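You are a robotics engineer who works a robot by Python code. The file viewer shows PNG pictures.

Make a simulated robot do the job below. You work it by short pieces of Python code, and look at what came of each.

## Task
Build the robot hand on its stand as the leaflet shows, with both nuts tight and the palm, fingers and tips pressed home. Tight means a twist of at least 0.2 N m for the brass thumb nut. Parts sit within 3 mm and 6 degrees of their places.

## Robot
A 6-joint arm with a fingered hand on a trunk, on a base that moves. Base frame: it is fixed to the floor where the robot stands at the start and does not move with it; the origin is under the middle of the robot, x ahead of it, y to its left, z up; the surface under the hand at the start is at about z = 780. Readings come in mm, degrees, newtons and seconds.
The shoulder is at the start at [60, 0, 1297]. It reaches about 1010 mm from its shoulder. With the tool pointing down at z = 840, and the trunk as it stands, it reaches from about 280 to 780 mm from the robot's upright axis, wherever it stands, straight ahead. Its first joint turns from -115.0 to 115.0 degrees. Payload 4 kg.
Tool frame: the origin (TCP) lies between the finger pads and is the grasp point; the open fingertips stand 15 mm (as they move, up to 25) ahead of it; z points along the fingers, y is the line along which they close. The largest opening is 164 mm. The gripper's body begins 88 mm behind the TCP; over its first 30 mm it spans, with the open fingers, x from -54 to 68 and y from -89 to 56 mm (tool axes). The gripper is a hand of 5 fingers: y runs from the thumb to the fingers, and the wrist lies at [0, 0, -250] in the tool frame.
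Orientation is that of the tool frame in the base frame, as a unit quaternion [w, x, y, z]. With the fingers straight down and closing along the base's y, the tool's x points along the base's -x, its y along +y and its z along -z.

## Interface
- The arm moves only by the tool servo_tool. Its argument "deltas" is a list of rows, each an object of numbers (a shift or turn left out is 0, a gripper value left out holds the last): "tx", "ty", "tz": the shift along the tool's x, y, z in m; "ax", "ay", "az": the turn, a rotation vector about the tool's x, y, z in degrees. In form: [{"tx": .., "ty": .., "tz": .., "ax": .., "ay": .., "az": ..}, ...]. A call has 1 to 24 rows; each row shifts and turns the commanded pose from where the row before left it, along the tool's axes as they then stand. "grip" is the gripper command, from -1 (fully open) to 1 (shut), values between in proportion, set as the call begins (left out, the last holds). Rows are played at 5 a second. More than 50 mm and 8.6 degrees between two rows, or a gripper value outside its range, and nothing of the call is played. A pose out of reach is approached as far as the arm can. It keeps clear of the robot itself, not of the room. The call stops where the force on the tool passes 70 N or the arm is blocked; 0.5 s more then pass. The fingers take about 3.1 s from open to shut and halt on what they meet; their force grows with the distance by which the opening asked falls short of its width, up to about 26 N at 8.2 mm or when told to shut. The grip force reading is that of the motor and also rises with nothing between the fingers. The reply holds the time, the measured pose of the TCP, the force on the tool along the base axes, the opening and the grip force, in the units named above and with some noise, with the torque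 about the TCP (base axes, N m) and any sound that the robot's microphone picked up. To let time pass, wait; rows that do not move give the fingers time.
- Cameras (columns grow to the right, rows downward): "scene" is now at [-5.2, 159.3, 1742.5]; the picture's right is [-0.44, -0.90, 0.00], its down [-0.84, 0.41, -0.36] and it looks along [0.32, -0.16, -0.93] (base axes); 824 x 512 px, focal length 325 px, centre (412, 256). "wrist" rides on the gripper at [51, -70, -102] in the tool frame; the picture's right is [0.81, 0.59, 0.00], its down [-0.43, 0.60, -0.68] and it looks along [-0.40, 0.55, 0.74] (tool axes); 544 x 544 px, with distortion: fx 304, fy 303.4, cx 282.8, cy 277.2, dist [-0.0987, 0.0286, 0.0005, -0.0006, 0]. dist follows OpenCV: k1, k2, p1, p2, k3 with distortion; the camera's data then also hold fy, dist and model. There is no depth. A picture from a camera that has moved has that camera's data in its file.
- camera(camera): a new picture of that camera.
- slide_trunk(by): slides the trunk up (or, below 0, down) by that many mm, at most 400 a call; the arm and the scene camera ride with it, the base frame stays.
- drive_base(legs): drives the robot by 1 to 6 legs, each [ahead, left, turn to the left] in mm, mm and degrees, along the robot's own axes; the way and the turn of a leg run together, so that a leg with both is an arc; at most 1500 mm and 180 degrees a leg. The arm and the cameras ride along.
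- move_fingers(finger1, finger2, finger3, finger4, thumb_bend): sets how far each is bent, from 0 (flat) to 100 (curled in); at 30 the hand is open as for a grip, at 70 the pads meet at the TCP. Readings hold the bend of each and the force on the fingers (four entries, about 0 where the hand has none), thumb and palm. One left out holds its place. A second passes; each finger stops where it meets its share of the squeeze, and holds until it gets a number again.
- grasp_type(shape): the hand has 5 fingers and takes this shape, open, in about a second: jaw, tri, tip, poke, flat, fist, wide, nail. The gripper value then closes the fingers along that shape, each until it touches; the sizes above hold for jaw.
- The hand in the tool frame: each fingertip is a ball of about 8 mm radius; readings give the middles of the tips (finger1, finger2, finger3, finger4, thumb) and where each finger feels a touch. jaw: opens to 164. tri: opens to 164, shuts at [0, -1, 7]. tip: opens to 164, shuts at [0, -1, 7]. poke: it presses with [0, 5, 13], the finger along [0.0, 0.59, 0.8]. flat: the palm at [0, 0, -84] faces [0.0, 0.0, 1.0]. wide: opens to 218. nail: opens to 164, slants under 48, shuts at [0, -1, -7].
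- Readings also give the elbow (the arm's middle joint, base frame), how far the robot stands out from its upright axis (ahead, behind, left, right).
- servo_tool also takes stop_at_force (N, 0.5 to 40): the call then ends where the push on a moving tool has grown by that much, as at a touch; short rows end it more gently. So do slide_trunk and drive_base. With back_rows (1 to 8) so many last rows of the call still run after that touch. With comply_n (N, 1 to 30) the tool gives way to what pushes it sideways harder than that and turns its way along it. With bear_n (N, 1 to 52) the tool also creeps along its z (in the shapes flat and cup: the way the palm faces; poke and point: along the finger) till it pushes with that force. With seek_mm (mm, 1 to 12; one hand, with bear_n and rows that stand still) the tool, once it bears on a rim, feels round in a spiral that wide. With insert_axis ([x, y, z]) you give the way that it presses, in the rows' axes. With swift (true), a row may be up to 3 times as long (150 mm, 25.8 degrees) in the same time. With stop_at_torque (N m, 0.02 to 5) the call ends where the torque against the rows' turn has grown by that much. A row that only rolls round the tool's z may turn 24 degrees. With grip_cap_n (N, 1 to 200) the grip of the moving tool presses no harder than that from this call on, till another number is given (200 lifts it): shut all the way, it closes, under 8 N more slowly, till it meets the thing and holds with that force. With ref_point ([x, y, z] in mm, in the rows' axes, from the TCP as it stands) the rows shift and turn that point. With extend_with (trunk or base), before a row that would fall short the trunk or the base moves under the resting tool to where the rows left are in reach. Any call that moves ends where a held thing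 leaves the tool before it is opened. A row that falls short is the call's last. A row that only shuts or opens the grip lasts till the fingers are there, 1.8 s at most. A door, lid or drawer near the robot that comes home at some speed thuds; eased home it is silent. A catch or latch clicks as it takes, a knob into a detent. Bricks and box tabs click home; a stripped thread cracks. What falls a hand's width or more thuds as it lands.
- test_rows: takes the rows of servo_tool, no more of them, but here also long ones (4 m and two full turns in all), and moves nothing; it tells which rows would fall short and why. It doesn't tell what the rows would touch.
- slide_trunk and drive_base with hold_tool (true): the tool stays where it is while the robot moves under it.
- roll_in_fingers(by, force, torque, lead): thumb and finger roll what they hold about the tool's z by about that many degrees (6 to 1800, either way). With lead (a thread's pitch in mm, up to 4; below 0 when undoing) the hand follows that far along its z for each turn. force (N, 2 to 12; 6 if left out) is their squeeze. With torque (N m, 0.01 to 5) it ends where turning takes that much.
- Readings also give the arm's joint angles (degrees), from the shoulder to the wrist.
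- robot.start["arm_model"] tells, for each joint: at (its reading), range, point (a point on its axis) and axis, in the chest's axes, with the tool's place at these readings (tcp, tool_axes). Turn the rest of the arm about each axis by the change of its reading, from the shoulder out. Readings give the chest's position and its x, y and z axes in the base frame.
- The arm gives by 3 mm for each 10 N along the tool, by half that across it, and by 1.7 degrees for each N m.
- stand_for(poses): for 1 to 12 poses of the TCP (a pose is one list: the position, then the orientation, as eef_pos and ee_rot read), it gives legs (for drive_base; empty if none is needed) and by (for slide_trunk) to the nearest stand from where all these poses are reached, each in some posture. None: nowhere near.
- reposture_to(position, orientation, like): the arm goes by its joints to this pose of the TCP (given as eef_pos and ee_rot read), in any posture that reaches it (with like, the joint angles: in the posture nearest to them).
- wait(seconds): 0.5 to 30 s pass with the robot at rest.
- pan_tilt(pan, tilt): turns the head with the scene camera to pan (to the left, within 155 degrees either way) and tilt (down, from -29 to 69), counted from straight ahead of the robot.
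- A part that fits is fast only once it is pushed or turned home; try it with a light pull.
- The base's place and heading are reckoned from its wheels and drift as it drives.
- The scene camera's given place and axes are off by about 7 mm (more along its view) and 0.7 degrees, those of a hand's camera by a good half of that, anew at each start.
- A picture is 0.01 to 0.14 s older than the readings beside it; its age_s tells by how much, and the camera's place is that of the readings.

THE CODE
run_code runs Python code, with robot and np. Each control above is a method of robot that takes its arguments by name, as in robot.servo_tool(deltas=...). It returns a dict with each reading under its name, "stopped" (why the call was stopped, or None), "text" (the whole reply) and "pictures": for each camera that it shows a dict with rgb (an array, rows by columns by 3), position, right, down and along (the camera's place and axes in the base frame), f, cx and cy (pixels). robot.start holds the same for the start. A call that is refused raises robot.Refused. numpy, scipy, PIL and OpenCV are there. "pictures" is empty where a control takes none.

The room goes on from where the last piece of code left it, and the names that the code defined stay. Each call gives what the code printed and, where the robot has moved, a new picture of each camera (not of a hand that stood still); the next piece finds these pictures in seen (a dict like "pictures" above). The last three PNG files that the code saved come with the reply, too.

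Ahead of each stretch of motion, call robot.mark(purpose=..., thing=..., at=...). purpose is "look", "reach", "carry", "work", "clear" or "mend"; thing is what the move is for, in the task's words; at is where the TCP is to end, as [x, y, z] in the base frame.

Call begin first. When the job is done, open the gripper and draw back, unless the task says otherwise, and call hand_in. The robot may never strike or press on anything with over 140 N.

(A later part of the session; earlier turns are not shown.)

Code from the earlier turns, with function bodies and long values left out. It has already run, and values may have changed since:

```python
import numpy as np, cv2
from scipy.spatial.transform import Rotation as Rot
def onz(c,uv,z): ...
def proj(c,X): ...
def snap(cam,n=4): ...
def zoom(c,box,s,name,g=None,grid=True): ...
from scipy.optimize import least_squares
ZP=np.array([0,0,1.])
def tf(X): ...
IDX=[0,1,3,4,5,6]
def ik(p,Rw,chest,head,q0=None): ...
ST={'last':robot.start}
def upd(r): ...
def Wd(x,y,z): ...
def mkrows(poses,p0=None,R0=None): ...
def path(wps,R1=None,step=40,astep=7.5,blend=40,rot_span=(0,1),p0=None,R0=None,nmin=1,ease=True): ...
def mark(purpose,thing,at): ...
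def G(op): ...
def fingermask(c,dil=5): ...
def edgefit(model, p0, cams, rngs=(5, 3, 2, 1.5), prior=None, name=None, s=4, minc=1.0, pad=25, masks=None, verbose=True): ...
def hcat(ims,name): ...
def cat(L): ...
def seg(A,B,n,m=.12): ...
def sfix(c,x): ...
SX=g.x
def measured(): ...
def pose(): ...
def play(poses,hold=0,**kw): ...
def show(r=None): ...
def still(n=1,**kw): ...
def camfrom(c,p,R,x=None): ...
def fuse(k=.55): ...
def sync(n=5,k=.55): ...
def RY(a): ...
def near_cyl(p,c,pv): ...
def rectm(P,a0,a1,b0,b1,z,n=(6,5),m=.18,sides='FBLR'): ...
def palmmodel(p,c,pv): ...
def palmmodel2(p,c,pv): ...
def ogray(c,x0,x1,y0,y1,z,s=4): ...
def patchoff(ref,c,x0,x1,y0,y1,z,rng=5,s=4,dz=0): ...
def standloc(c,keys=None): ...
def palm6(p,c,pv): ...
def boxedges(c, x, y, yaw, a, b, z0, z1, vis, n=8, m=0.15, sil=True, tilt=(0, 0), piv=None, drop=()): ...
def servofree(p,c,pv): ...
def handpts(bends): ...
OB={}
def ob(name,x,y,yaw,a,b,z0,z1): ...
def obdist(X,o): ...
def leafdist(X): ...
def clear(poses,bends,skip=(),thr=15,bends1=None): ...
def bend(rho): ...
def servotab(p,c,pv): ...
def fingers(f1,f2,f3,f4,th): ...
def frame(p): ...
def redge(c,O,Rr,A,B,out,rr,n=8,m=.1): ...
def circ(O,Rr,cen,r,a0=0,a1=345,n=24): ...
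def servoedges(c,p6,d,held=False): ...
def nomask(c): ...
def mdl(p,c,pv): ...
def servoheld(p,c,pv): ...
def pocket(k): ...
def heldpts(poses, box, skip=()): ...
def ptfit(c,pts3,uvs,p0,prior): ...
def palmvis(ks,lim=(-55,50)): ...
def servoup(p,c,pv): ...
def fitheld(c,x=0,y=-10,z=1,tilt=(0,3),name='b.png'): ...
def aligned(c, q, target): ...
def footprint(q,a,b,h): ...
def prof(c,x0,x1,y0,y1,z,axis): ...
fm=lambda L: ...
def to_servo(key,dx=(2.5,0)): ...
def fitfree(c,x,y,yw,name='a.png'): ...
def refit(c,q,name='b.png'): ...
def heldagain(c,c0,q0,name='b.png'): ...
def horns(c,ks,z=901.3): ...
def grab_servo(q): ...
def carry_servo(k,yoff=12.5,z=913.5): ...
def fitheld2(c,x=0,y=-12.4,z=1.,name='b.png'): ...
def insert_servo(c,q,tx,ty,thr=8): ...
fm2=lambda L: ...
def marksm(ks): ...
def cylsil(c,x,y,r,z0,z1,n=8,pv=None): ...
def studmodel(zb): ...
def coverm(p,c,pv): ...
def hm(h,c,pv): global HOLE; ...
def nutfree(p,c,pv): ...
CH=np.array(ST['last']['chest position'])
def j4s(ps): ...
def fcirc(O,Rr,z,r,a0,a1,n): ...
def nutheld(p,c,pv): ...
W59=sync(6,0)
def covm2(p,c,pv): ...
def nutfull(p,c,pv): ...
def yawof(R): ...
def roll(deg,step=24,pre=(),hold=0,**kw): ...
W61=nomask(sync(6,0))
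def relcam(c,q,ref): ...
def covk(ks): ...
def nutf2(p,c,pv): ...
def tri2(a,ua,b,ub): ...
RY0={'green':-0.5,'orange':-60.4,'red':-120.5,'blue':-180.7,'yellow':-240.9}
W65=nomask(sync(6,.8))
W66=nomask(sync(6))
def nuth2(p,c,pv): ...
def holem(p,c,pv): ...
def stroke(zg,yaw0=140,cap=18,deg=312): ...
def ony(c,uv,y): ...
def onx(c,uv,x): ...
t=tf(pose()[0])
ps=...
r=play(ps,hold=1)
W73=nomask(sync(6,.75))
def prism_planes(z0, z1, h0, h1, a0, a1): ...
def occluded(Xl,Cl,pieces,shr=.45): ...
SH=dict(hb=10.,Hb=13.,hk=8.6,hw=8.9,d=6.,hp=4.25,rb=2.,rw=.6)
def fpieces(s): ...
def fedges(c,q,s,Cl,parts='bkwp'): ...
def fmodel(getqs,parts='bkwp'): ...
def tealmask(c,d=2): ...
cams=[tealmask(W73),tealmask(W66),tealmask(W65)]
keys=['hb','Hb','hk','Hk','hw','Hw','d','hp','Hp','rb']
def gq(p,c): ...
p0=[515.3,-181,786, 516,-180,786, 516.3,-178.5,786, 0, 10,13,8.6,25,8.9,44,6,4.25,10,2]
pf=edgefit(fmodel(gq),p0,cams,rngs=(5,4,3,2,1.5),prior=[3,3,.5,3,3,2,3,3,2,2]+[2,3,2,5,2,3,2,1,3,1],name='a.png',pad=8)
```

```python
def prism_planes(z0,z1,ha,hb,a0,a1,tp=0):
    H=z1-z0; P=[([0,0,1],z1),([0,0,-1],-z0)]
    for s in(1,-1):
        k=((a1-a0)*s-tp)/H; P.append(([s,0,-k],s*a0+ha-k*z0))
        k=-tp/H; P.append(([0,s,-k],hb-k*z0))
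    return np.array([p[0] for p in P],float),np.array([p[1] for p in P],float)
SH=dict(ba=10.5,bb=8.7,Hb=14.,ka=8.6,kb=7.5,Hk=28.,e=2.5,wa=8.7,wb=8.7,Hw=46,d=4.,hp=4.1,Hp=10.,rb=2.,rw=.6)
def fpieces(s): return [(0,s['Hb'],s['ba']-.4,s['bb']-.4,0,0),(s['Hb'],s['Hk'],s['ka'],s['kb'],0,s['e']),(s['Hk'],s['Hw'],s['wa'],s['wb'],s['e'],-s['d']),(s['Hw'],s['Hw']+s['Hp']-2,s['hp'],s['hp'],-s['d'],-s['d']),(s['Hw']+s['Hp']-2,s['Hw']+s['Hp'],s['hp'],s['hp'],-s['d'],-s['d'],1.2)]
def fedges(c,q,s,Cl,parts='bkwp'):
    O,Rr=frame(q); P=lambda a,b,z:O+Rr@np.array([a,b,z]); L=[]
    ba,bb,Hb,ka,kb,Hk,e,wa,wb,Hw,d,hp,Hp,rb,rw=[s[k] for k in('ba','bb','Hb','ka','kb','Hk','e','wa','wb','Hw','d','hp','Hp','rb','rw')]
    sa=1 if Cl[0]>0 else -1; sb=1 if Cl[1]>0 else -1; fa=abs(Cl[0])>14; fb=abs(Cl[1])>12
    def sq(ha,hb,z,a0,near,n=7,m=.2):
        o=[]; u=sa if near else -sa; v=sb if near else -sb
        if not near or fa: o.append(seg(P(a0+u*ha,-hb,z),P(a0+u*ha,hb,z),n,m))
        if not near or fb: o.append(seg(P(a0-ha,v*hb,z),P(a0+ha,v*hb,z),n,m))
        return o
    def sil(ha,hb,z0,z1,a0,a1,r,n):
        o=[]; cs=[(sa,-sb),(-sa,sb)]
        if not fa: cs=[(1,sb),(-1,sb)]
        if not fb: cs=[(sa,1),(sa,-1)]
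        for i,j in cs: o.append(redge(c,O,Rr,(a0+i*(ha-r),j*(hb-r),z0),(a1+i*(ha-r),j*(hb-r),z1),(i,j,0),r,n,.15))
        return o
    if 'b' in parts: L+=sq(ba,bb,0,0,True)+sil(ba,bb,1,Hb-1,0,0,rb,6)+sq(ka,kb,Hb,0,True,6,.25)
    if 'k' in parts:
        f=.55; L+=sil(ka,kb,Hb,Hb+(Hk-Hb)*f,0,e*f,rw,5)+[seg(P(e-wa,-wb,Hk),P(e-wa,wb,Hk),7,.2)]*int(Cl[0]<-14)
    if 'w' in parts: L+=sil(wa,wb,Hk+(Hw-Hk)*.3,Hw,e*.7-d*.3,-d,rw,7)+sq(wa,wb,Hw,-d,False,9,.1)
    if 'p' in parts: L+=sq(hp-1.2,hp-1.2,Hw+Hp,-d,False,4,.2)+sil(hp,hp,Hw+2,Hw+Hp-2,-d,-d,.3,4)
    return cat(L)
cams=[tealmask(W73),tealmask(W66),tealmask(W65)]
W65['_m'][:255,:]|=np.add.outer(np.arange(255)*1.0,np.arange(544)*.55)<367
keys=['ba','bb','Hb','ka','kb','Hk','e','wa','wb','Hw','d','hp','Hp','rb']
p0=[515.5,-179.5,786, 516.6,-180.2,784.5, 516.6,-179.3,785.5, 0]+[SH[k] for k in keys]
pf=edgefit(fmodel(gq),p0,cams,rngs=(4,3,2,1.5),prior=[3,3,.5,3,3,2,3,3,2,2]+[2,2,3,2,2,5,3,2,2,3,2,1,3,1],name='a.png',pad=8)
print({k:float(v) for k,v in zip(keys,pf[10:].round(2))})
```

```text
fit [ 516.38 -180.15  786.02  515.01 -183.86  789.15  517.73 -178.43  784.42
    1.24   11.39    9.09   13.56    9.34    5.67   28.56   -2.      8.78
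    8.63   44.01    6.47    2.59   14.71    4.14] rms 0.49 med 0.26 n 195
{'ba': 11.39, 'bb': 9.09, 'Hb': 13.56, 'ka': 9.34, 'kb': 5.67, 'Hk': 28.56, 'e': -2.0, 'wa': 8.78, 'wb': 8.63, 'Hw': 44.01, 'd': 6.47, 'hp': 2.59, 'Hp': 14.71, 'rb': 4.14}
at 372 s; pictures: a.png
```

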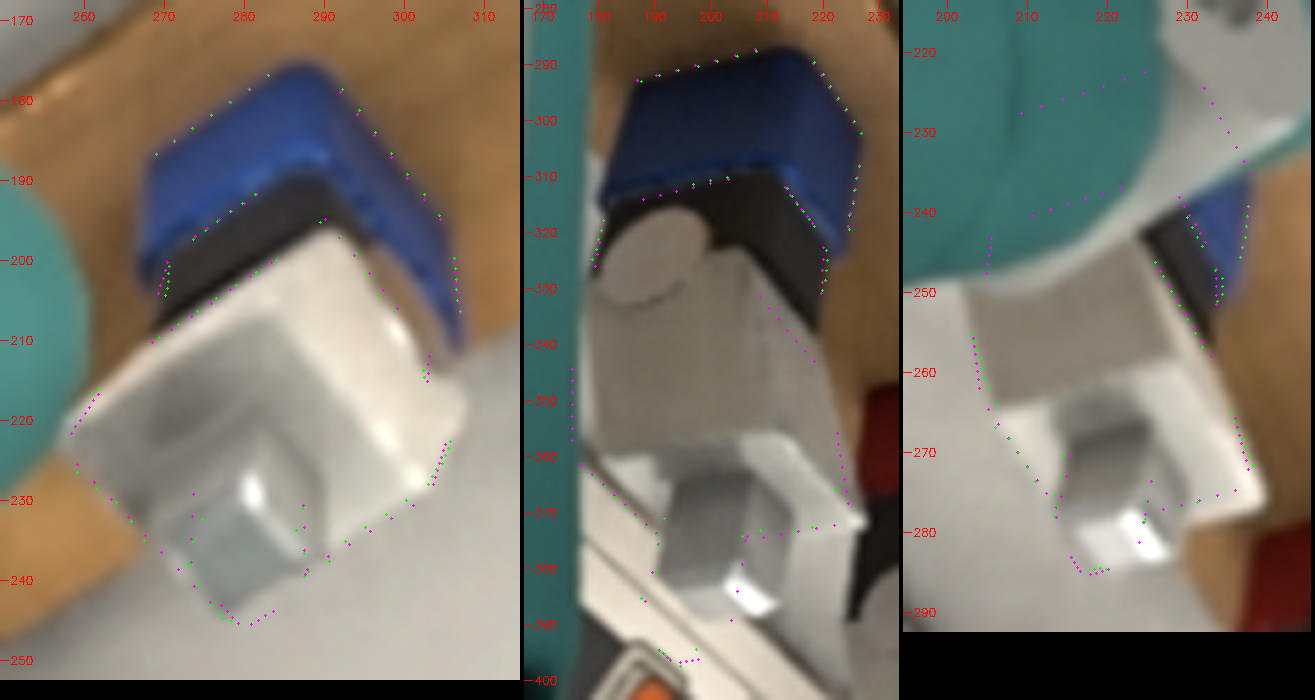

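```python
def corner(q,s,name):
    O,Rr=frame(q); part,fb,lr=name.split('.')[0],name.split('.')[1][0],name.split('.')[1][1]; i=1 if fb=='B' else -1; j=1 if lr=='L' else -1
    T={'b0':(s['ba']-.4,s['bb']-.4,0,0),'b1':(s['ba']-.4,s['bb']-.4,s['Hb'],0),'k0':(s['ka'],s['kb'],s['Hb'],0),'k1':(s['ka'],s['kb'],s['Hk'],s['e']),'w0':(s['wa'],s['wb'],s['Hk'],s['e']),'w1':(s['wa'],s['wb'],s['Hw'],-s['d']),'p1':(s['hp']-1.2,s['hp']-1.2,s['Hw']+s['Hp'],-s['d']),'p0':(s['hp'],s['hp'],s['Hw'],-s['d'])}[part]
    return O+Rr@np.array([T[3]+i*T[0],j*T[1],T[2]])
man=[{'w1.FR':(257.5,221.3),'w1.FL':(282.3,206),'w1.BL':(302.5,228.5),'w0.FL':(290.3,196),'w0.FR':(269,209),'w0.BL':(307.5,218),'b0.FR':(268,186.5),'b0.FL':(287,174.5),'b0.BL':(305.5,196),'b1.FR':(266.5,201),'b1.BL':(307.5,212),'k0.FL':(289.7,188.7),'p1.BR':(278,244.3),'p1.FL':(281,229.5)},
{'b0.BR':(185.5,294),'b0.FR':(214,286.8),'b0.FL':(226.8,303),'b1.BR':(180,314),'b1.FL':(223.5,323.5),'k0.FR':(211,308.5),'w0.FR':(205.5,322.5),'w0.FL':(218.5,338),'w1.BR':(179.5,359.5),'w1.FR':(212.5,355.5),'w1.FL':(227.5,372),'w0.BR':(177,328),'p0.FR':(207.3,362.3),'p0.BR':(193,363.5)},
{'w1.FR':(228,258),'w1.BR':(206,264),'w1.FL':(240,276.5),'w0.FR':(224,242.5),'w0.FL':(233.5,256.5)}]
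p0=np.array(p0,float); pr=np.array([3,3,.3,3,3,1,3,3,1,1]+[2,2,3,2,2,5,3,2,2,3,3,1,3,.1])
def rs(p): return np.r_[np.concatenate([proj(c,corner(*gq(p,c),n))-np.array(uv) for c,M in zip(cams,man) for n,uv in M.items()]),(p-p0)/pr]
pm_=least_squares(rs,p0,loss='soft_l1',f_scale=1).x; print(pm_[:10].round(1),{k:float(v) for k,v in zip(keys,pm_[10:].round(2))})
pf=edgefit(fmodel(gq),pm_,cams,rngs=(2,1.5,1.5),prior=[1,1,.3,1,1,1,1,1,1,1]+[.5]*14,name='a.png',pad=8)
print({k:float(v) for k,v in zip(keys,pf[10:].round(2))})
```

```text
[ 515.3 -179.1  786.   516.4 -180.7  784.4  516.  -180.3  785.4    0. ] {'ba': 10.32, 'bb': 7.98, 'Hb': 15.94, 'ka': 8.67, 'kb': 7.02, 'Hk': 25.64, 'e': 0.19, 'wa': 8.63, 'wb': 7.75, 'Hw': 47.22, 'd': 7.6, 'hp': 4.06, 'Hp': 10.13, 'rb': 2.0}
fit [ 5.1536e+02 -1.7914e+02  7.8610e+02  5.1674e+02 -1.8017e+02  7.8416e+02
  5.1631e+02 -1.7987e+02  7.8569e+02  3.0000e-02  1.0360e+01  8.3400e+00
  1.5700e+01  9.0800e+00  7.0300e+00  2.5850e+01  2.6000e-01  8.8300e+00
  8.3800e+00  4.7340e+01  7.9100e+00  4.0000e+00  1.0120e+01  1.7400e+00] rms 0.38 med 0.12 n 240
{'ba': 10.36, 'bb': 8.34, 'Hb': 15.7, 'ka': 9.08, 'kb': 7.03, 'Hk': 25.85, 'e': 0.26, 'wa': 8.83, 'wb': 8.38, 'Hw': 47.34, 'd': 7.91, 'hp': 4.0, 'Hp': 10.12, 'rb': 1.74}
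at 372 s; pictures: a.png
```

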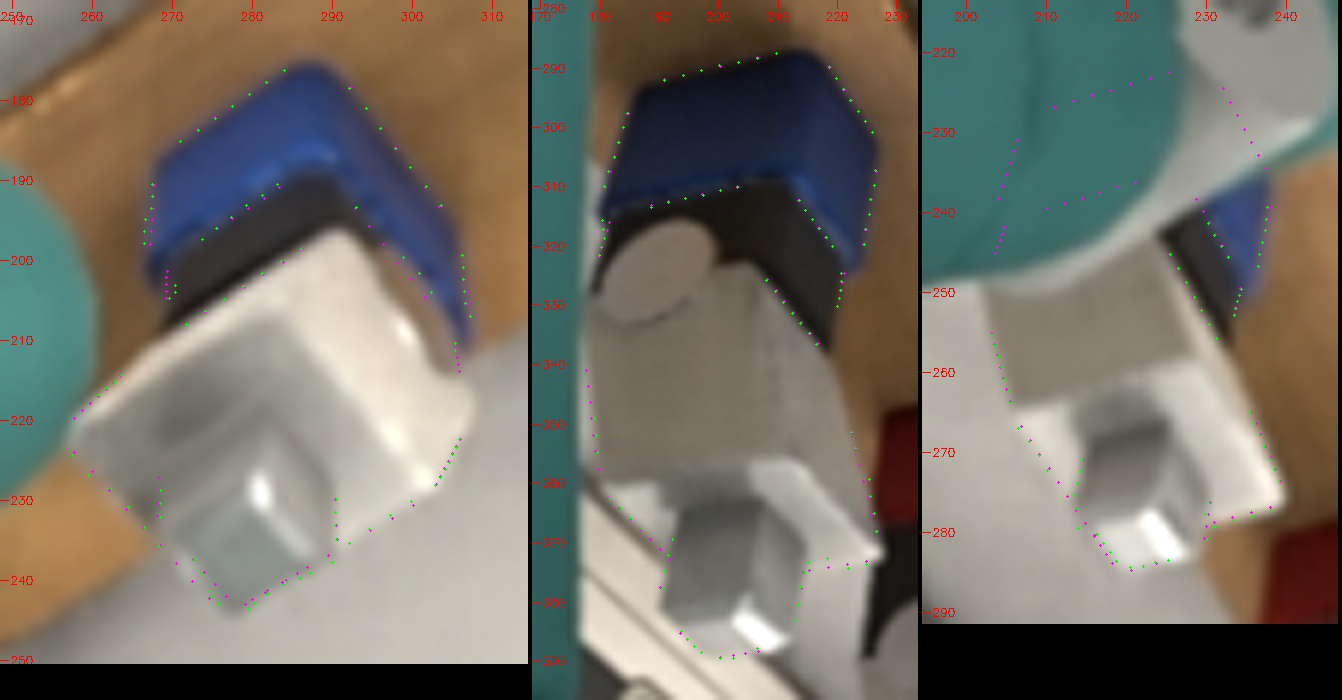

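```python
SH.update({k:float(v) for k,v in zip(keys,pf[10:])}); FS={'blue':dict(SH)}
qblue=np.array([pf[0],pf[1],pf[2],0,0,0])
def partpts(q,s,tip=False):
    O,Rr=frame(q); P=[]
    pcs=fpieces(s)+([(s['Hw'],s['Hw']+20,8.6,8.6,-s['d'],-s['d']),(s['Hw']+20,s['Hw']+24,8.6,8.6,-s['d'],-s['d'],3.5)] if tip else [])
    for pc in pcs:
        z0,z1,ha,hb,a0,a1=pc[:6]; tp=pc[6] if len(pc)>6 else 0
        for f in np.linspace(0,1,max(2,int((z1-z0)/1.5))):
            for u in np.linspace(-1,1,11):
                for i,j in((u,1),(u,-1),(1,u),(-1,u)): P.append([a0+(a1-a0)*f+i*(ha-tp*f),j*(hb-tp*f),z0+(z1-z0)*f])
    return O+np.array(P)@Rr.T
PARTS={}
from scipy.spatial import cKDTree
def pclear(poses,bends,skip=(),thr=15):
    H,rad,nm=handpts(bends); res={}
    PP=[(poses[i][0]*(1-t)+poses[i+1][0]*t,poses[i+int(t>.5)][1]) for i in range(len(poses)-1) for t in(0,.25,.5,.75)]+[poses[-1]]
    for k,pts_ in PARTS.items():
        if k in skip: continue
        T=cKDTree(pts_); best=None
        for p,R in PP:
            d=T.query(p+H@R.T)[0]-rad; j=d.argmin()
            if best is None or d[j]<best[0]: best=(round(float(d[j]),1),nm[j],tf(p).round(0).tolist())
        if best[0]<thr: res[k]=best
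    return res
def fgrip(q,s,sd=8,yo=2.):
    O,Rr=frame(q); th=np.arctan2(s['d']+s['e'],s['Hw']-s['Hk']); up=Rr@np.array([-np.sin(th),0,np.cos(th)]); bk=Rr@np.array([np.cos(th),0,np.sin(th)])
    p=O+Rr@np.array([-s['d'],0,s['Hw']])+up*(6.5-sd)+bk*yo
    return p,np.stack([np.cross(bk,-up),bk,-up],1)
for k,dh in(('red',10.7),('green',13.5),('yellow',21.5),('orange',2.5)):
    s=dict(SH); s['Hw']+=dh; s['Hk']+=dh*.5; FS[k]=s
for k,y in RY0.items():
    OB.pop('f_'+k,None); PARTS[k]=partpts([515.4,y+1.3,785.5,-90 if k=='orange' else 0,0,0],FS[k])
pg,Rg=fgrip(qblue,FS['blue']); print(tf(pg),Rot.from_matrix(RY(0).T@Rg).as_rotvec(degrees=True))
ps=path([pg-Rg[:,2]*14,pg],Rg,step=15,astep=7.5,blend=6,rot_span=(0,.8))
print(len(ps),pclear(ps,[0,60,60,0,60]),clear(ps,[0,60,60,0,60]),clear(ps[-2:],[28,66,66,28,66]))
pt,Rt=fgrip([425.7,102.8,906.8,0,0,0],FS['blue']); print(tf(pt),clear([(pt+ZP*20,Rt),(pt,Rt)],[28,66,66,28,66]),clear([(pt+ZP*20,Rt),(pt,Rt)],[0,60,60,0,60]),j4s([(pt+ZP*30,Rt),(pt,Rt),(pg,Rg)]))
pt,Rt=fgrip([425.7,177.3,906.8,0,0,0],FS['red']);print(j4s([(pt+ZP*40,Rt),(pt+ZP*75,Rt),(pt,Rt)]))
zoom(W73,(340,105,440,205),8,'a.png')
```

```text
[ 509.84747844 -179.14060145  832.75504912] [-2.08116194e+01 -2.19674713e-16 -6.71814845e-16]
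5 {'blue': (9.1, 'f5.2', [508.0, -179.0, 838.0])} {} {}
[420.18786106 102.8        953.45238581] {'nut1': (9.7, 'f1.2', [420.0, 103.0, 953.0]), 'nut2': (10.5, 'f5.2', [420.0, 103.0, 953.0])} {'nut2': (14.9, 'f3.2', [420.0, 103.0, 953.0])} [(143, -10), (141, -13), (89, -18)]
[(145, 2), (145, 6), (143, -7)]
at 372 s; pictures: a.png
```

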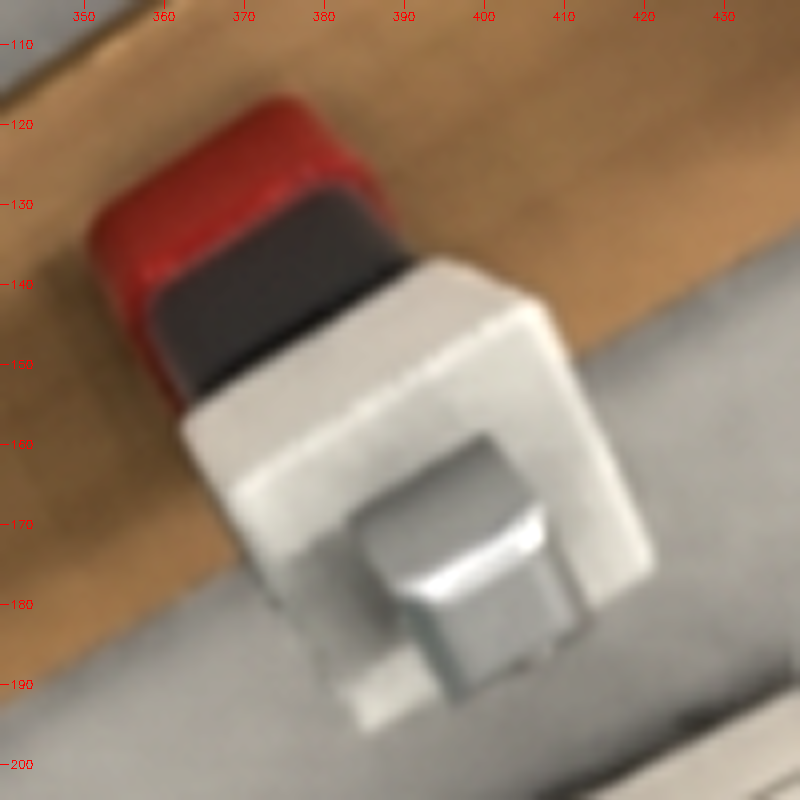

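```python
mark('reach','blue finger',pg)
r=play(ps,hold=1); show(r)
W74=tealmask(sync(6,.5))
def fitpose(c,q0,s,prior,name=None,rngs=(4,3,2,1.5),parts='bkwp',pad=10):
    return edgefit(fmodel(lambda p,c:(p,s),parts),q0,[c],rngs=rngs,prior=prior,name=name,pad=pad)
q=fitpose(W74,qblue,FS['blue'],[3,3,1,1,.3,.3],'a.png')
pg2,Rg2=fgrip(q,FS['blue']); print(tf(pg2-pose()[0]))
```

```text
t 373.6 cmd [ 509.8 -179.1  832.8] cam-cmd [ 0.7  1.  -1. ] eef-cmd [ 0.   0.2 -0.8] rot [ 0.12  0.03 -0.2 ] 
   F [ 1.  -0.2 -0.8] T [0.01 0.01 0.  ] open 40.4 gf 0.1 ff [0.0, 0.0, 0.1, 0.1, 0.0, 0.0] J [57.9, 64.5, 0.0, 89.7, 53.7, 18.8, -97.9] []
fit [ 5.1665e+02 -1.7952e+02  7.8537e+02  1.1300e+00  0.0000e+00 -6.0000e-02] rms 0.4 med 0.29 n 68
[ 1.07756151 -0.77223704 -0.29779303]
at 374 s; pictures: scene, wrist, a.png
```

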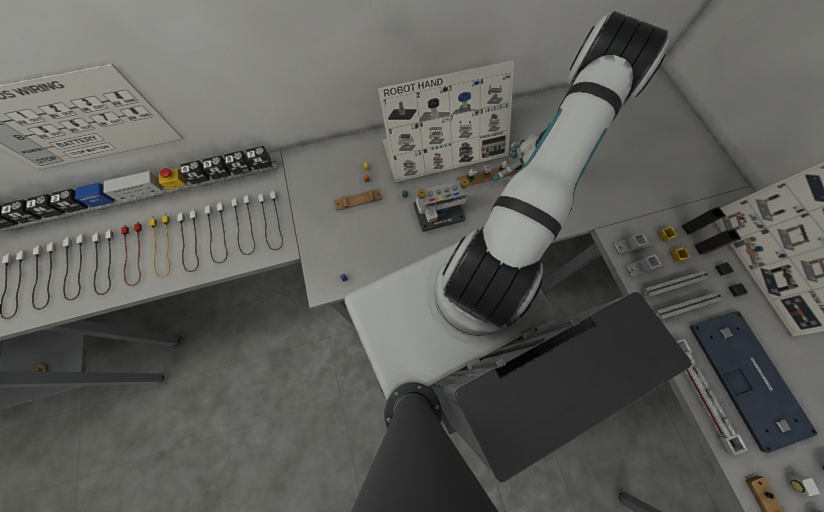

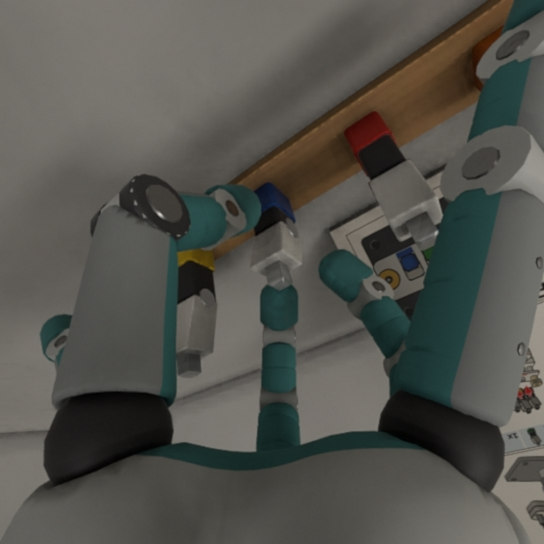

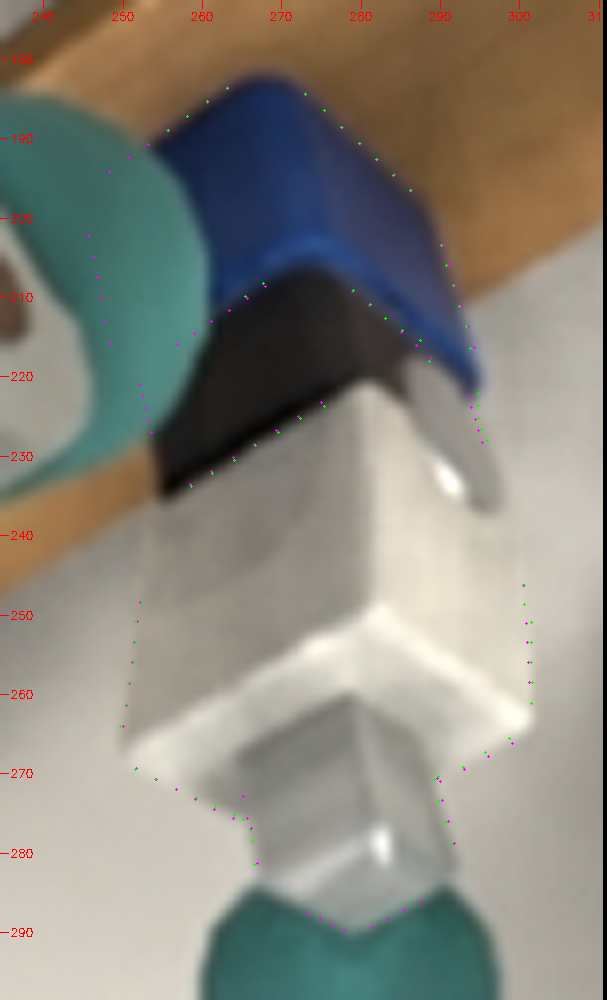

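```python
p,R=pose()
r=play([(p+Wd(.9,-.7,-.2),R)],hold=4,grip=1,grip_cap_n=16); show(r); print(r['bend'],r['fingertips'],r['touch'])
W75=tealmask(sync(6,.3))
q=fitpose(W75,q,FS['blue'],[3,3,1,2,2,2],'a.png')
```

```text
t 375.0 cmd [ 510.9 -179.6  832.1] cam-cmd [ 0.8  0.6 -0.1] eef-cmd [ 0.4 -0.6 -0.3] rot [ 0.03  0.02 -0.03] 
   F [ 0.2 -0.2  0.4] T [-0.01 -0.   -0.01] open 13.2 gf 15.8 ff [0.1, 2.4, 2.4, 0.0, 4.5, 0.1] J [57.9, 64.6, 0.0, 89.4, 53.3, 19.0, -97.5] ['mean force: [0.03, -0.19, 0.3]']
[0.0, 66.0, 66.0, 0.0, 66.0] [[109.2, -35.6, -8.4], [8.6, 12.2, 6.6], [-7.6, 11.9, 7.8], [-113.8, -37.1, -10.4], [-0.4, -16.5, 7.3]] [None, [9.7, 5.7, 6.7], [-8.2, 5.7, 7.6], None, [-0.2, -10.7, 6.4]]
fit [ 5.1582e+02 -1.7882e+02  7.8526e+02  9.5000e-01 -4.0000e-01 -7.7000e-01] rms 0.45 med 0.17 n 48
at 375 s; pictures: scene, wrist, a.png
```

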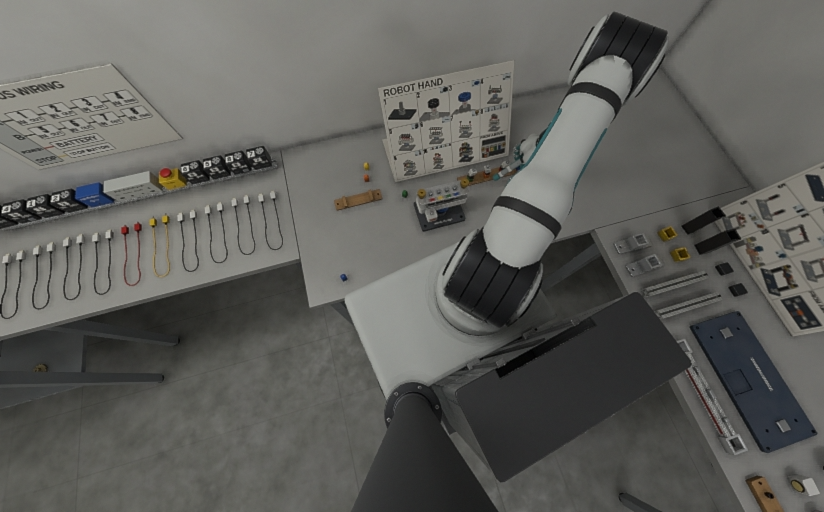

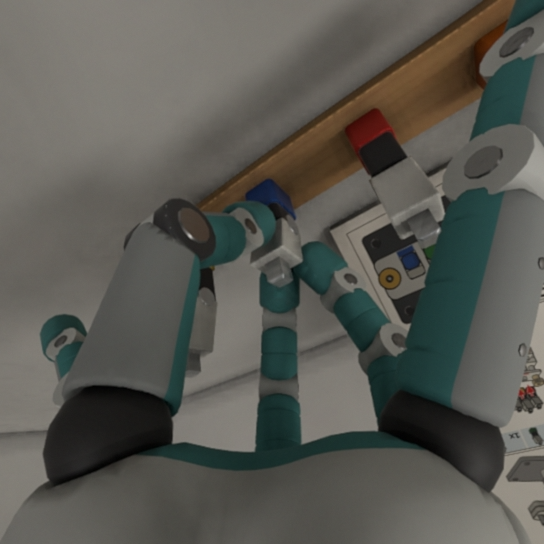

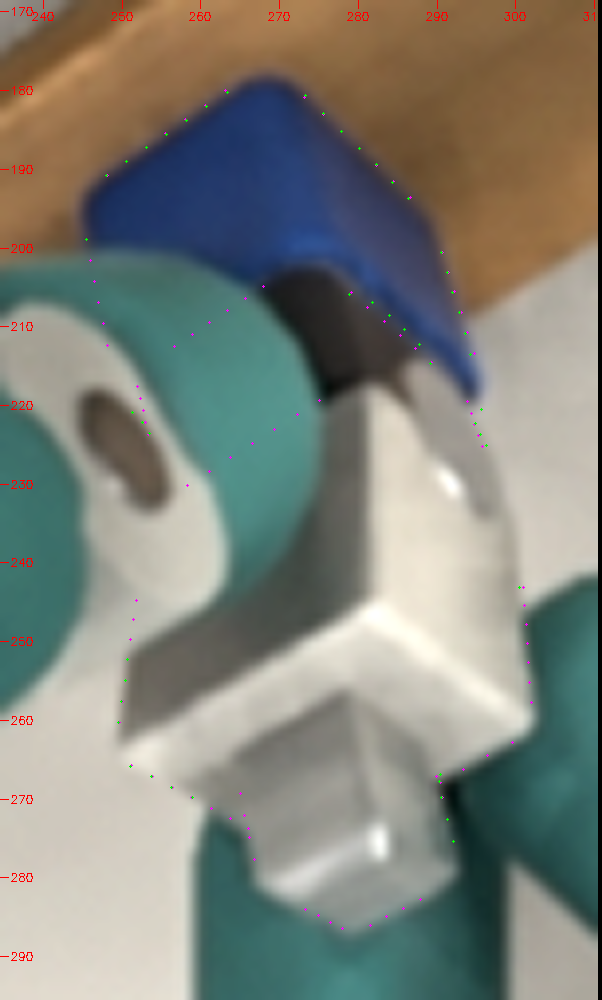

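```python
def hclear(poses,pts_,p0,R0,skip=(),thr=15):
    L=(pts_[::7]-p0)@R0; res={}
    PP=[(poses[i][0]*(1-t)+poses[i+1][0]*t,poses[i+int(t>.5)][1]) for i in range(len(poses)-1) for t in(0,.2,.4,.6,.8)]+[poses[-1]]
    TR={k:cKDTree(v) for k,v in PARTS.items() if k not in skip}
    for p,R in PP:
        X=p+L@R.T
        for k in list(TR)+[k for k in OB if k not in skip]:
            d=TR[k].query(X)[0].min() if k in TR else obdist(X,OB[k]).min()
            if d<thr and(k not in res or d<res[k][0]): res[k]=(round(float(d),1),tf(p).round(0).tolist())
    return res
def jpath(ps):
    x0=np.array(ST['last']['joint angles'])[IDX]; o=[]
    for p,R in ps:
        x0,e=ik(p,R,CH,0.05,x0); o.append(x0.round().astype(int).tolist()+([round(e,1)] if e>1 else []))
    return o
PEGY={'blue':102.85,'green':127.65,'yellow':152.45,'red':177.25}
p,R=pose(); t=tf(p); held=PARTS.pop('blue'); held=partpts(q,FS['blue'])
ph,Rh=aligned(W75,q,[425.7,PEGY['blue'],926,0,0,0]); print(tf(ph),Rot.from_matrix(R.T@Rh).as_rotvec(degrees=True))
Rh=R; ph=p+Wd(425.7,PEGY['blue'],926)-Wd(*q[:3]); th=tf(ph)
lift=[(p+ZP*z,R) for z in(3,9,18)]
ps=lift+path([Wd(t[0]-6,t[1],t[2]+45),Wd(455,-120,930),Wd(425,40,998),Wd(th[0],th[1]-4,996),ph],Rh,step=42,blend=35,p0=lift[-1][0],R0=R)
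print(len(ps),hclear(ps[2:],held,p,R),pclear(ps,[28,66,66,28,66]),clear(ps,[28,66,66,28,66])); print(jpath(ps))
print(robot.test_rows(deltas=mkrows(ps))['text'])
```

```text
[421.5794325  101.85166766 972.83780206] [0.76592779 0.04261301 1.02979612]
14 {'nut2': (7.2, [421.0, 101.0, 981.0]), 'peg0': (8.8, [421.0, 102.0, 973.0]), 'peg1': (14.8, [421.0, 102.0, 973.0])} {'red': (11.6, 'f1.1', [511.0, -180.0, 835.0]), 'yellow': (11.2, 'f4.1', [511.0, -180.0, 837.0])} {'nut2': (11.5, 'f1.2', [438.0, -29.0, 969.0])}
[[58, 65, 89, 53, 19, -97], [58, 64, 90, 52, 19, -96], [58, 62, 91, 51, 20, -95], [58, 60, 92, 50, 20, -94], [58, 55, 98, 52, 19, -96], [58, 49, 106, 58, 18, -102], [57, 44, 114, 63, 17, -107], [55, 39, 120, 70, 15, -112], [52, 35, 126, 77, 14, -116], [48, 30, 132, 83, 13, -119], [44, 25, 137, 89, 11, -121], [39, 23, 141, 103, 10, -130], [34, 24, 143, 125, 10, -148], [34, 27, 143, 135, 12, -158]]
every row is in reach
fingertips at the last pose, as now bent (base frame): [[417.0, 138.0, 967.0], [448.0, 30.0, 970.0], [445.0, 13.0, 970.0], [374.0, -81.0, 970.0], [419.0, 26.0, 960.0]]
at 375 s; pictures: scene, wrist
```

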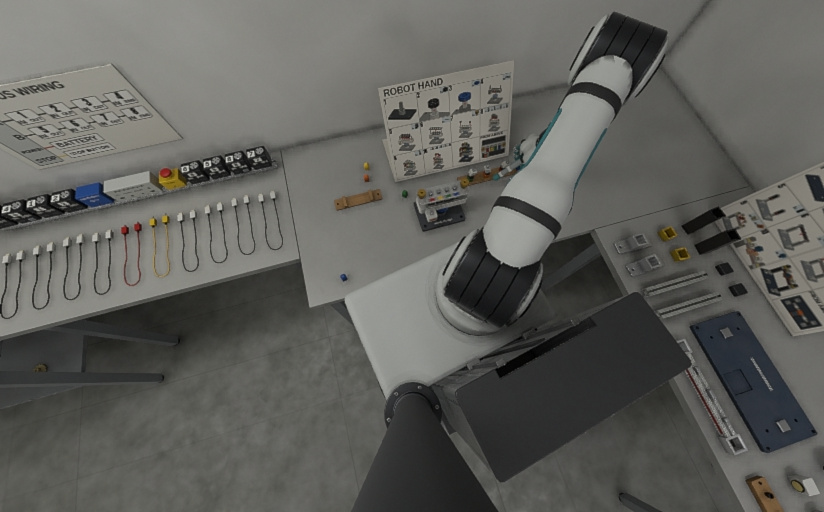

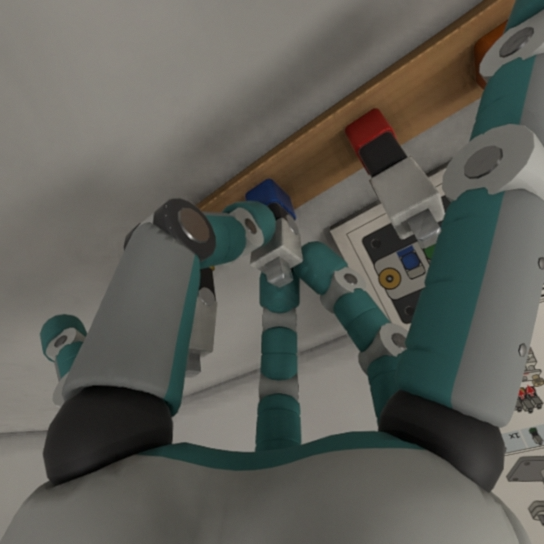

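```python
cams=[tealmask(W73),tealmask(W74)]
def fitlen(k,cams,q0s,name=None):
    def g(p,c):
        i=[id(x) for x in cams].index(id(c)); s=dict(FS[k]); s['Hk'],s['Hw'],s['d']=p[3:6]; return np.r_[np.array(q0s[i][:3])+p[:3],q0s[i][3],0,0],s
    p=edgefit(fmodel(g),[0,0,0,FS[k]['Hk'],FS[k]['Hw'],FS[k]['d']],cams,rngs=(6,4,3,2,1.5),prior=[1,1,.3,4,3,.5],name=name,pad=10)
    FS[k].update(Hk=p[3],Hw=p[4],d=p[5]); return p
fitlen('red',cams,[[515.4,-119.1,786,0],[516.6,-119.5,785.4,0]],'a.png')
fitlen('yellow',cams,[[515.4,-239.1,786,0],[516.6,-239.5,785.4,0]],'b.png')
for dz in(160,0,-100,-200,-300):
    print('trunk',dz)
    for k in('blue','red','yellow'):
        o=[]
        for Q in([515.4,RY0[k],786,0,0,0],[425.7,PEGY[k],950,0,0,0],[425.7,PEGY[k],906.8,0,0,0]):
            x,e=ik(*fgrip(Q,FS[k]),np.array(CH)+[0,0,dz],0.05,np.array([40,40,110,30,30,-60.])); o.append(x.round().astype(int).tolist()+([round(e)] if e>1 else []))
        print('  ',k,o)
```

```text
fit [-0.44 -1.28  0.1  32.86 59.22  8.06] rms 0.56 med 0.44 n 144
fit [ 0.4   0.42 -0.73 38.6  69.36  7.85] rms 0.43 med 0.28 n 104
trunk 160
   blue [[58, 89, 67, 60, 17, -105], [36, 52, 130, 147, 21, -172, 24], [36, 60, 124, 147, 23, -172, 31]]
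   red [[52, 84, 78, 69, 12, -109], [20, 50, 135, -7, -23, -2], [20, 59, 130, -6, -26, -3]]
   yellow [[60, 92, 54, 26, 27, -72], [24, 48, 134, -12, -17, -1], [24, 56, 130, -10, -20, -4]]
trunk 0
   blue [[58, 65, 89, 53, 19, -97], [34, 22, 144, 120, 9, -142], [34, 30, 142, 144, 14, -167]]
   red [[52, 60, 98, 52, 15, -91], [20, 18, 146, 100, 3, -109], [20, 27, 144, 161, 8, -170]]
   yellow [[60, 67, 77, 24, 29, -70], [24, 16, 143, 29, 7, -41], [24, 25, 142, 109, 3, -122]]
trunk -100
   blue [[58, 51, 96, 41, 23, -85], [34, 2, 145, 31, 16, -52], [34, 10, 145, 56, 10, -77]]
   red [[52, 46, 104, 36, 20, -75], [19, -2, 146, 8, 19, -16], [19, 6, 146, 15, 10, -23]]
   yellow [[60, 55, 83, 20, 34, -66], [24, -1, 143, 8, 25, -20], [24, 6, 144, 12, 17, -24]]
trunk -200
   blue [[58, 39, 100, 31, 30, -73], [34, -12, 140, 15, 33, -34], [34, -7, 143, 19, 26, -39]]
   red [[52, 34, 107, 25, 29, -63], [19, -15, 140, 4, 37, -12], [19, -10, 143, 5, 30, -13]]
   yellow [[60, 44, 85, 17, 42, -61], [24, -14, 137, 5, 42, -16], [24, -9, 140, 6, 35, -17]]
trunk -300
   blue [[58, 29, 99, 24, 40, -64], [34, -18, 130, 11, 50, -29, 9], [34, -17, 136, 12, 43, -31]]
   red [[52, 23, 105, 18, 39, -55], [20, -18, 128, 3, 55, -11, 19], [20, -18, 134, 4, 48, -11, 8]]
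   yellow [[60, 36, 83, 14, 52, -58], [24, -18, 126, 4, 59, -15, 9], [24, -18, 132, 4, 52, -15]]
at 375 s; pictures: a.png, b.png
```

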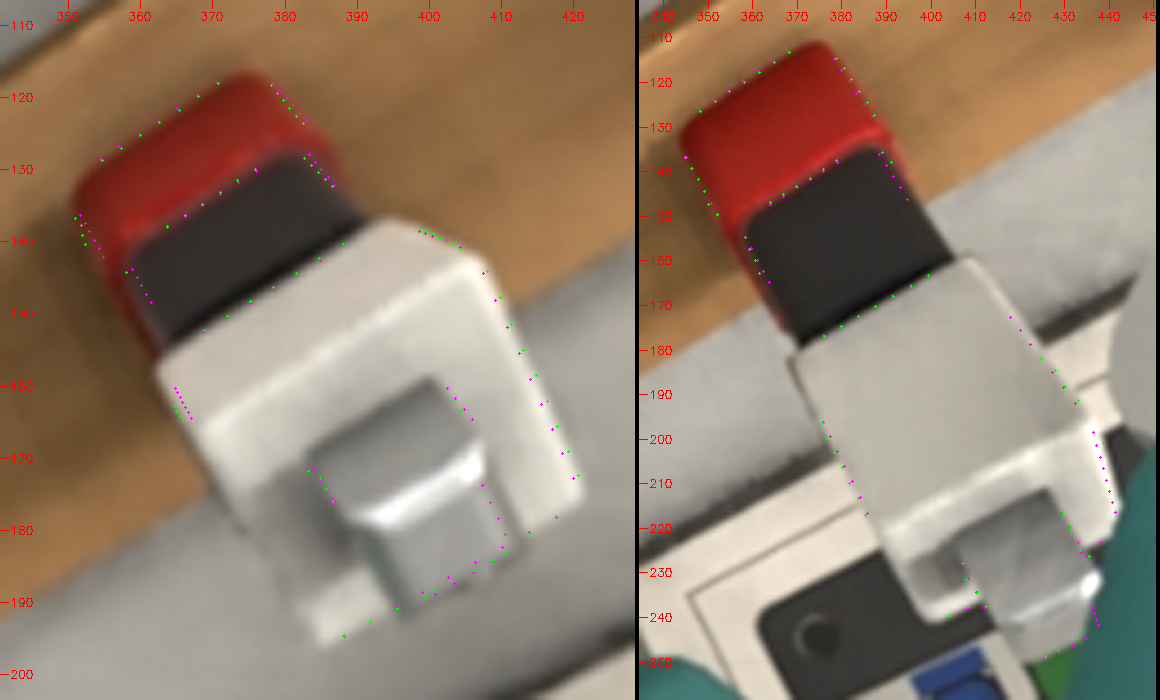

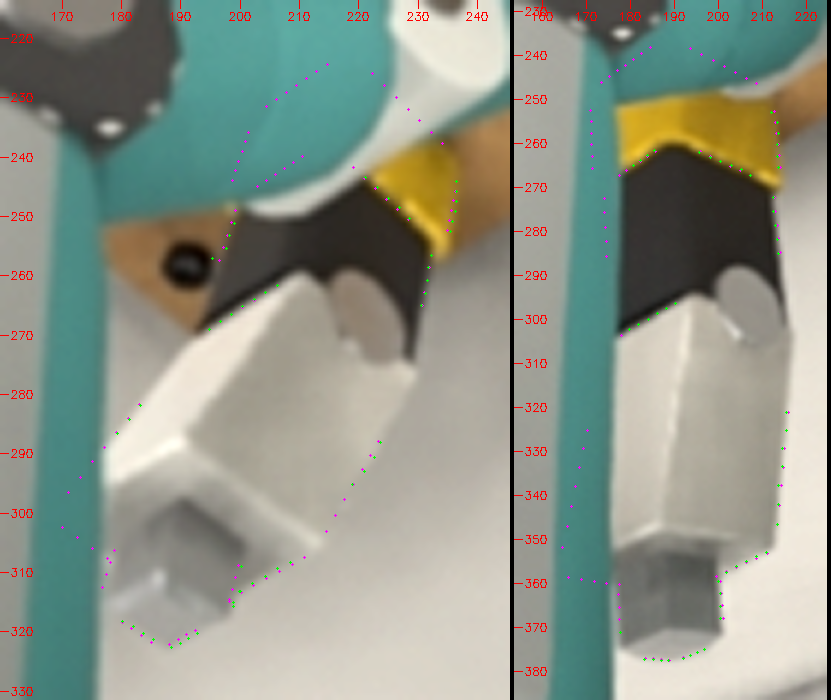

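```python
S5=sfix(snap('scene',5),SX)
zoom(S5,(300,180,640,480),3.2,'a.png')
print('table edge',tf(onz(S5,(310,306),780)).round(),tf(onz(S5,(560,241),780)).round())
for z in(1100,1130,1160,1190):
    print(z,[onz(S5,uv,z).round().tolist() for uv in((345,296),(447,246),(490,285))],[tf(onz(S5,uv,z)).round().tolist() for uv in((345,296),(447,246))])
hcat([zoom(W59,(0,200,544,544),1.5,None),zoom(W61,(0,150,400,544),1.5,None)],'b.png')
```

```text
table edge [223. 607. 780.] [ 215. -209.  780.]
1100 [[214.0, 423.0, 1100.0], [219.0, 183.0, 1100.0], [103.0, 145.0, 1100.0]] [[134.0, 455.0, 1100.0], [182.0, 220.0, 1100.0]]
1130 [[205.0, 420.0, 1130.0], [210.0, 192.0, 1130.0], [99.0, 155.0, 1130.0]] [[125.0, 451.0, 1130.0], [172.0, 227.0, 1130.0]]
1160 [[196.0, 418.0, 1160.0], [201.0, 200.0, 1160.0], [95.0, 165.0, 1160.0]] [[116.0, 446.0, 1160.0], [161.0, 233.0, 1160.0]]
1190 [[187.0, 415.0, 1190.0], [191.0, 209.0, 1190.0], [91.0, 176.0, 1190.0]] [[108.0, 442.0, 1190.0], [150.0, 240.0, 1190.0]]
at 375 s; pictures: a.png, b.png
```

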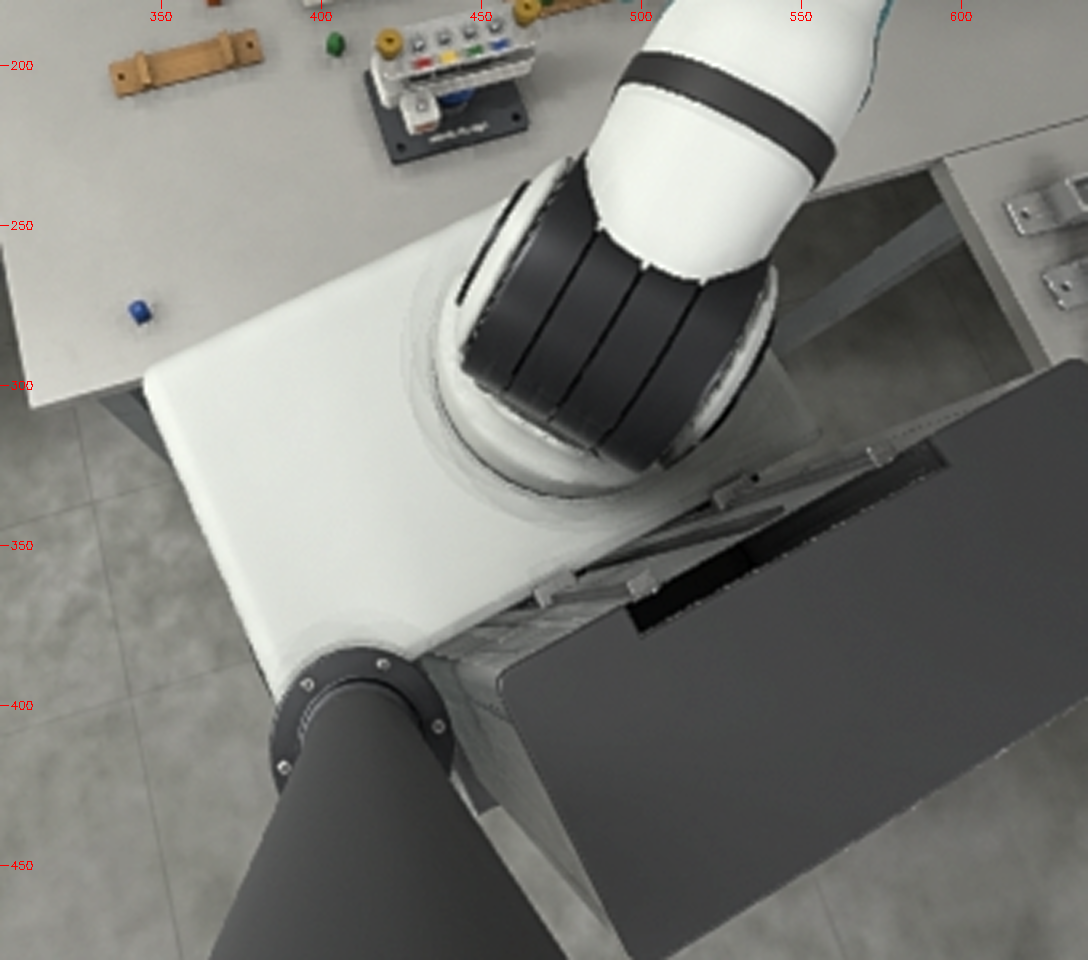

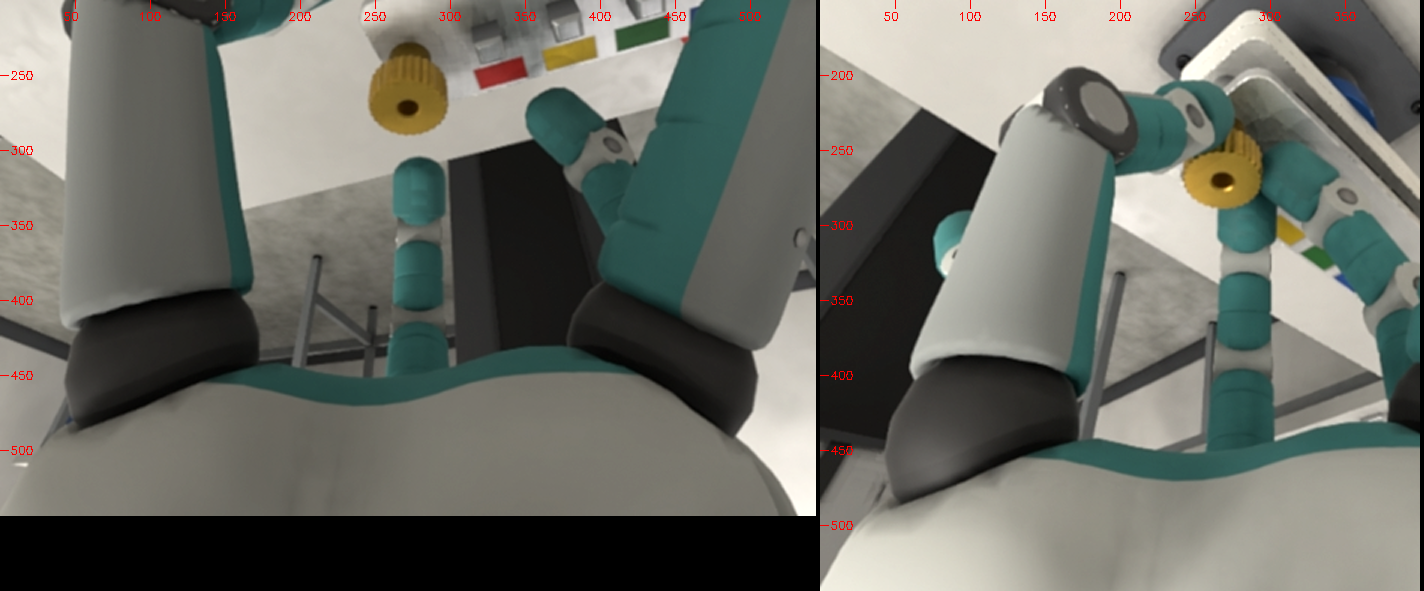

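```python
mark('carry','blue finger',fgrip([425.7,PEGY['blue'],906.8,0,0,0],FS['blue'])[0])
p,R=pose(); t=tf(p)
lift=[(p,R)]+[(p+ZP*z,R) for z in(3,9,18)]
ps=lift+path([Wd(t[0]-6,t[1],t[2]+45),Wd(470,-150,910)],R,step=35,blend=25,p0=lift[-1][0],R0=R)
r=play(ps); show(r); print(r['bend'],r['fingertips'])
W76=tealmask(sync(5,.4))
q=fitpose(W76,heldagain(W76,W75,q),FS['blue'],[3,3,1,2,2,2],'a.png')
if not r['stopped']:
    r=upd(robot.slide_trunk(by=-170,hold_tool=True)); show(r); print(r['chest position'])
    CH=np.array(r['chest position'])
```

```text
t 377.0 cmd [ 470. -150.  910.] cam-cmd [ 0.9 -0.3 -0.8] eef-cmd [ 0.3 -0.3  0. ] rot [-0.02 -0.05 -0.04] 
   F [-0.5 -0.5  0. ] T [ 0.01 -0.02  0.02] open 13.5 gf 16.1 ff [0.0, 7.6, 9.2, 0.0, 16.8, 0.0] J [59.1, 49.6, 0.0, 105.8, 56.5, 18.5, -101.9] []
[19.0, 67.0, 67.0, 27.0, 66.0] [[97.2, -32.8, 2.3], [8.6, 12.2, 6.8], [-7.0, 10.7, 6.5], [-89.3, -29.3, 5.1], [0.1, -15.6, 6.9]]
fit [ 4.7626e+02 -1.4916e+02  8.6329e+02  7.6000e-01  8.4000e-01 -1.0700e+00] rms 0.49 med 0.17 n 41
t 379.9 cmd [ 470.2 -150.1  909.8] cam-cmd [-0.   1.1  2.1] eef-cmd [-1.5  1.4  2.1] rot [ 0.03 -0.06 -0.08] 
   F [ 0.7 -0.1  0.1] T [0.01 0.03 0.02] open 13.0 gf 16.1 ff [0.1, 8.2, 10.5, 0.0, 18.6, 0.0] J [59.0, 27.9, 0.0, 110.4, 30.7, 31.3, -73.6] []
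[31.2, 209.7, 1129.9]
at 380 s; pictures: scene, wrist, a.png
```

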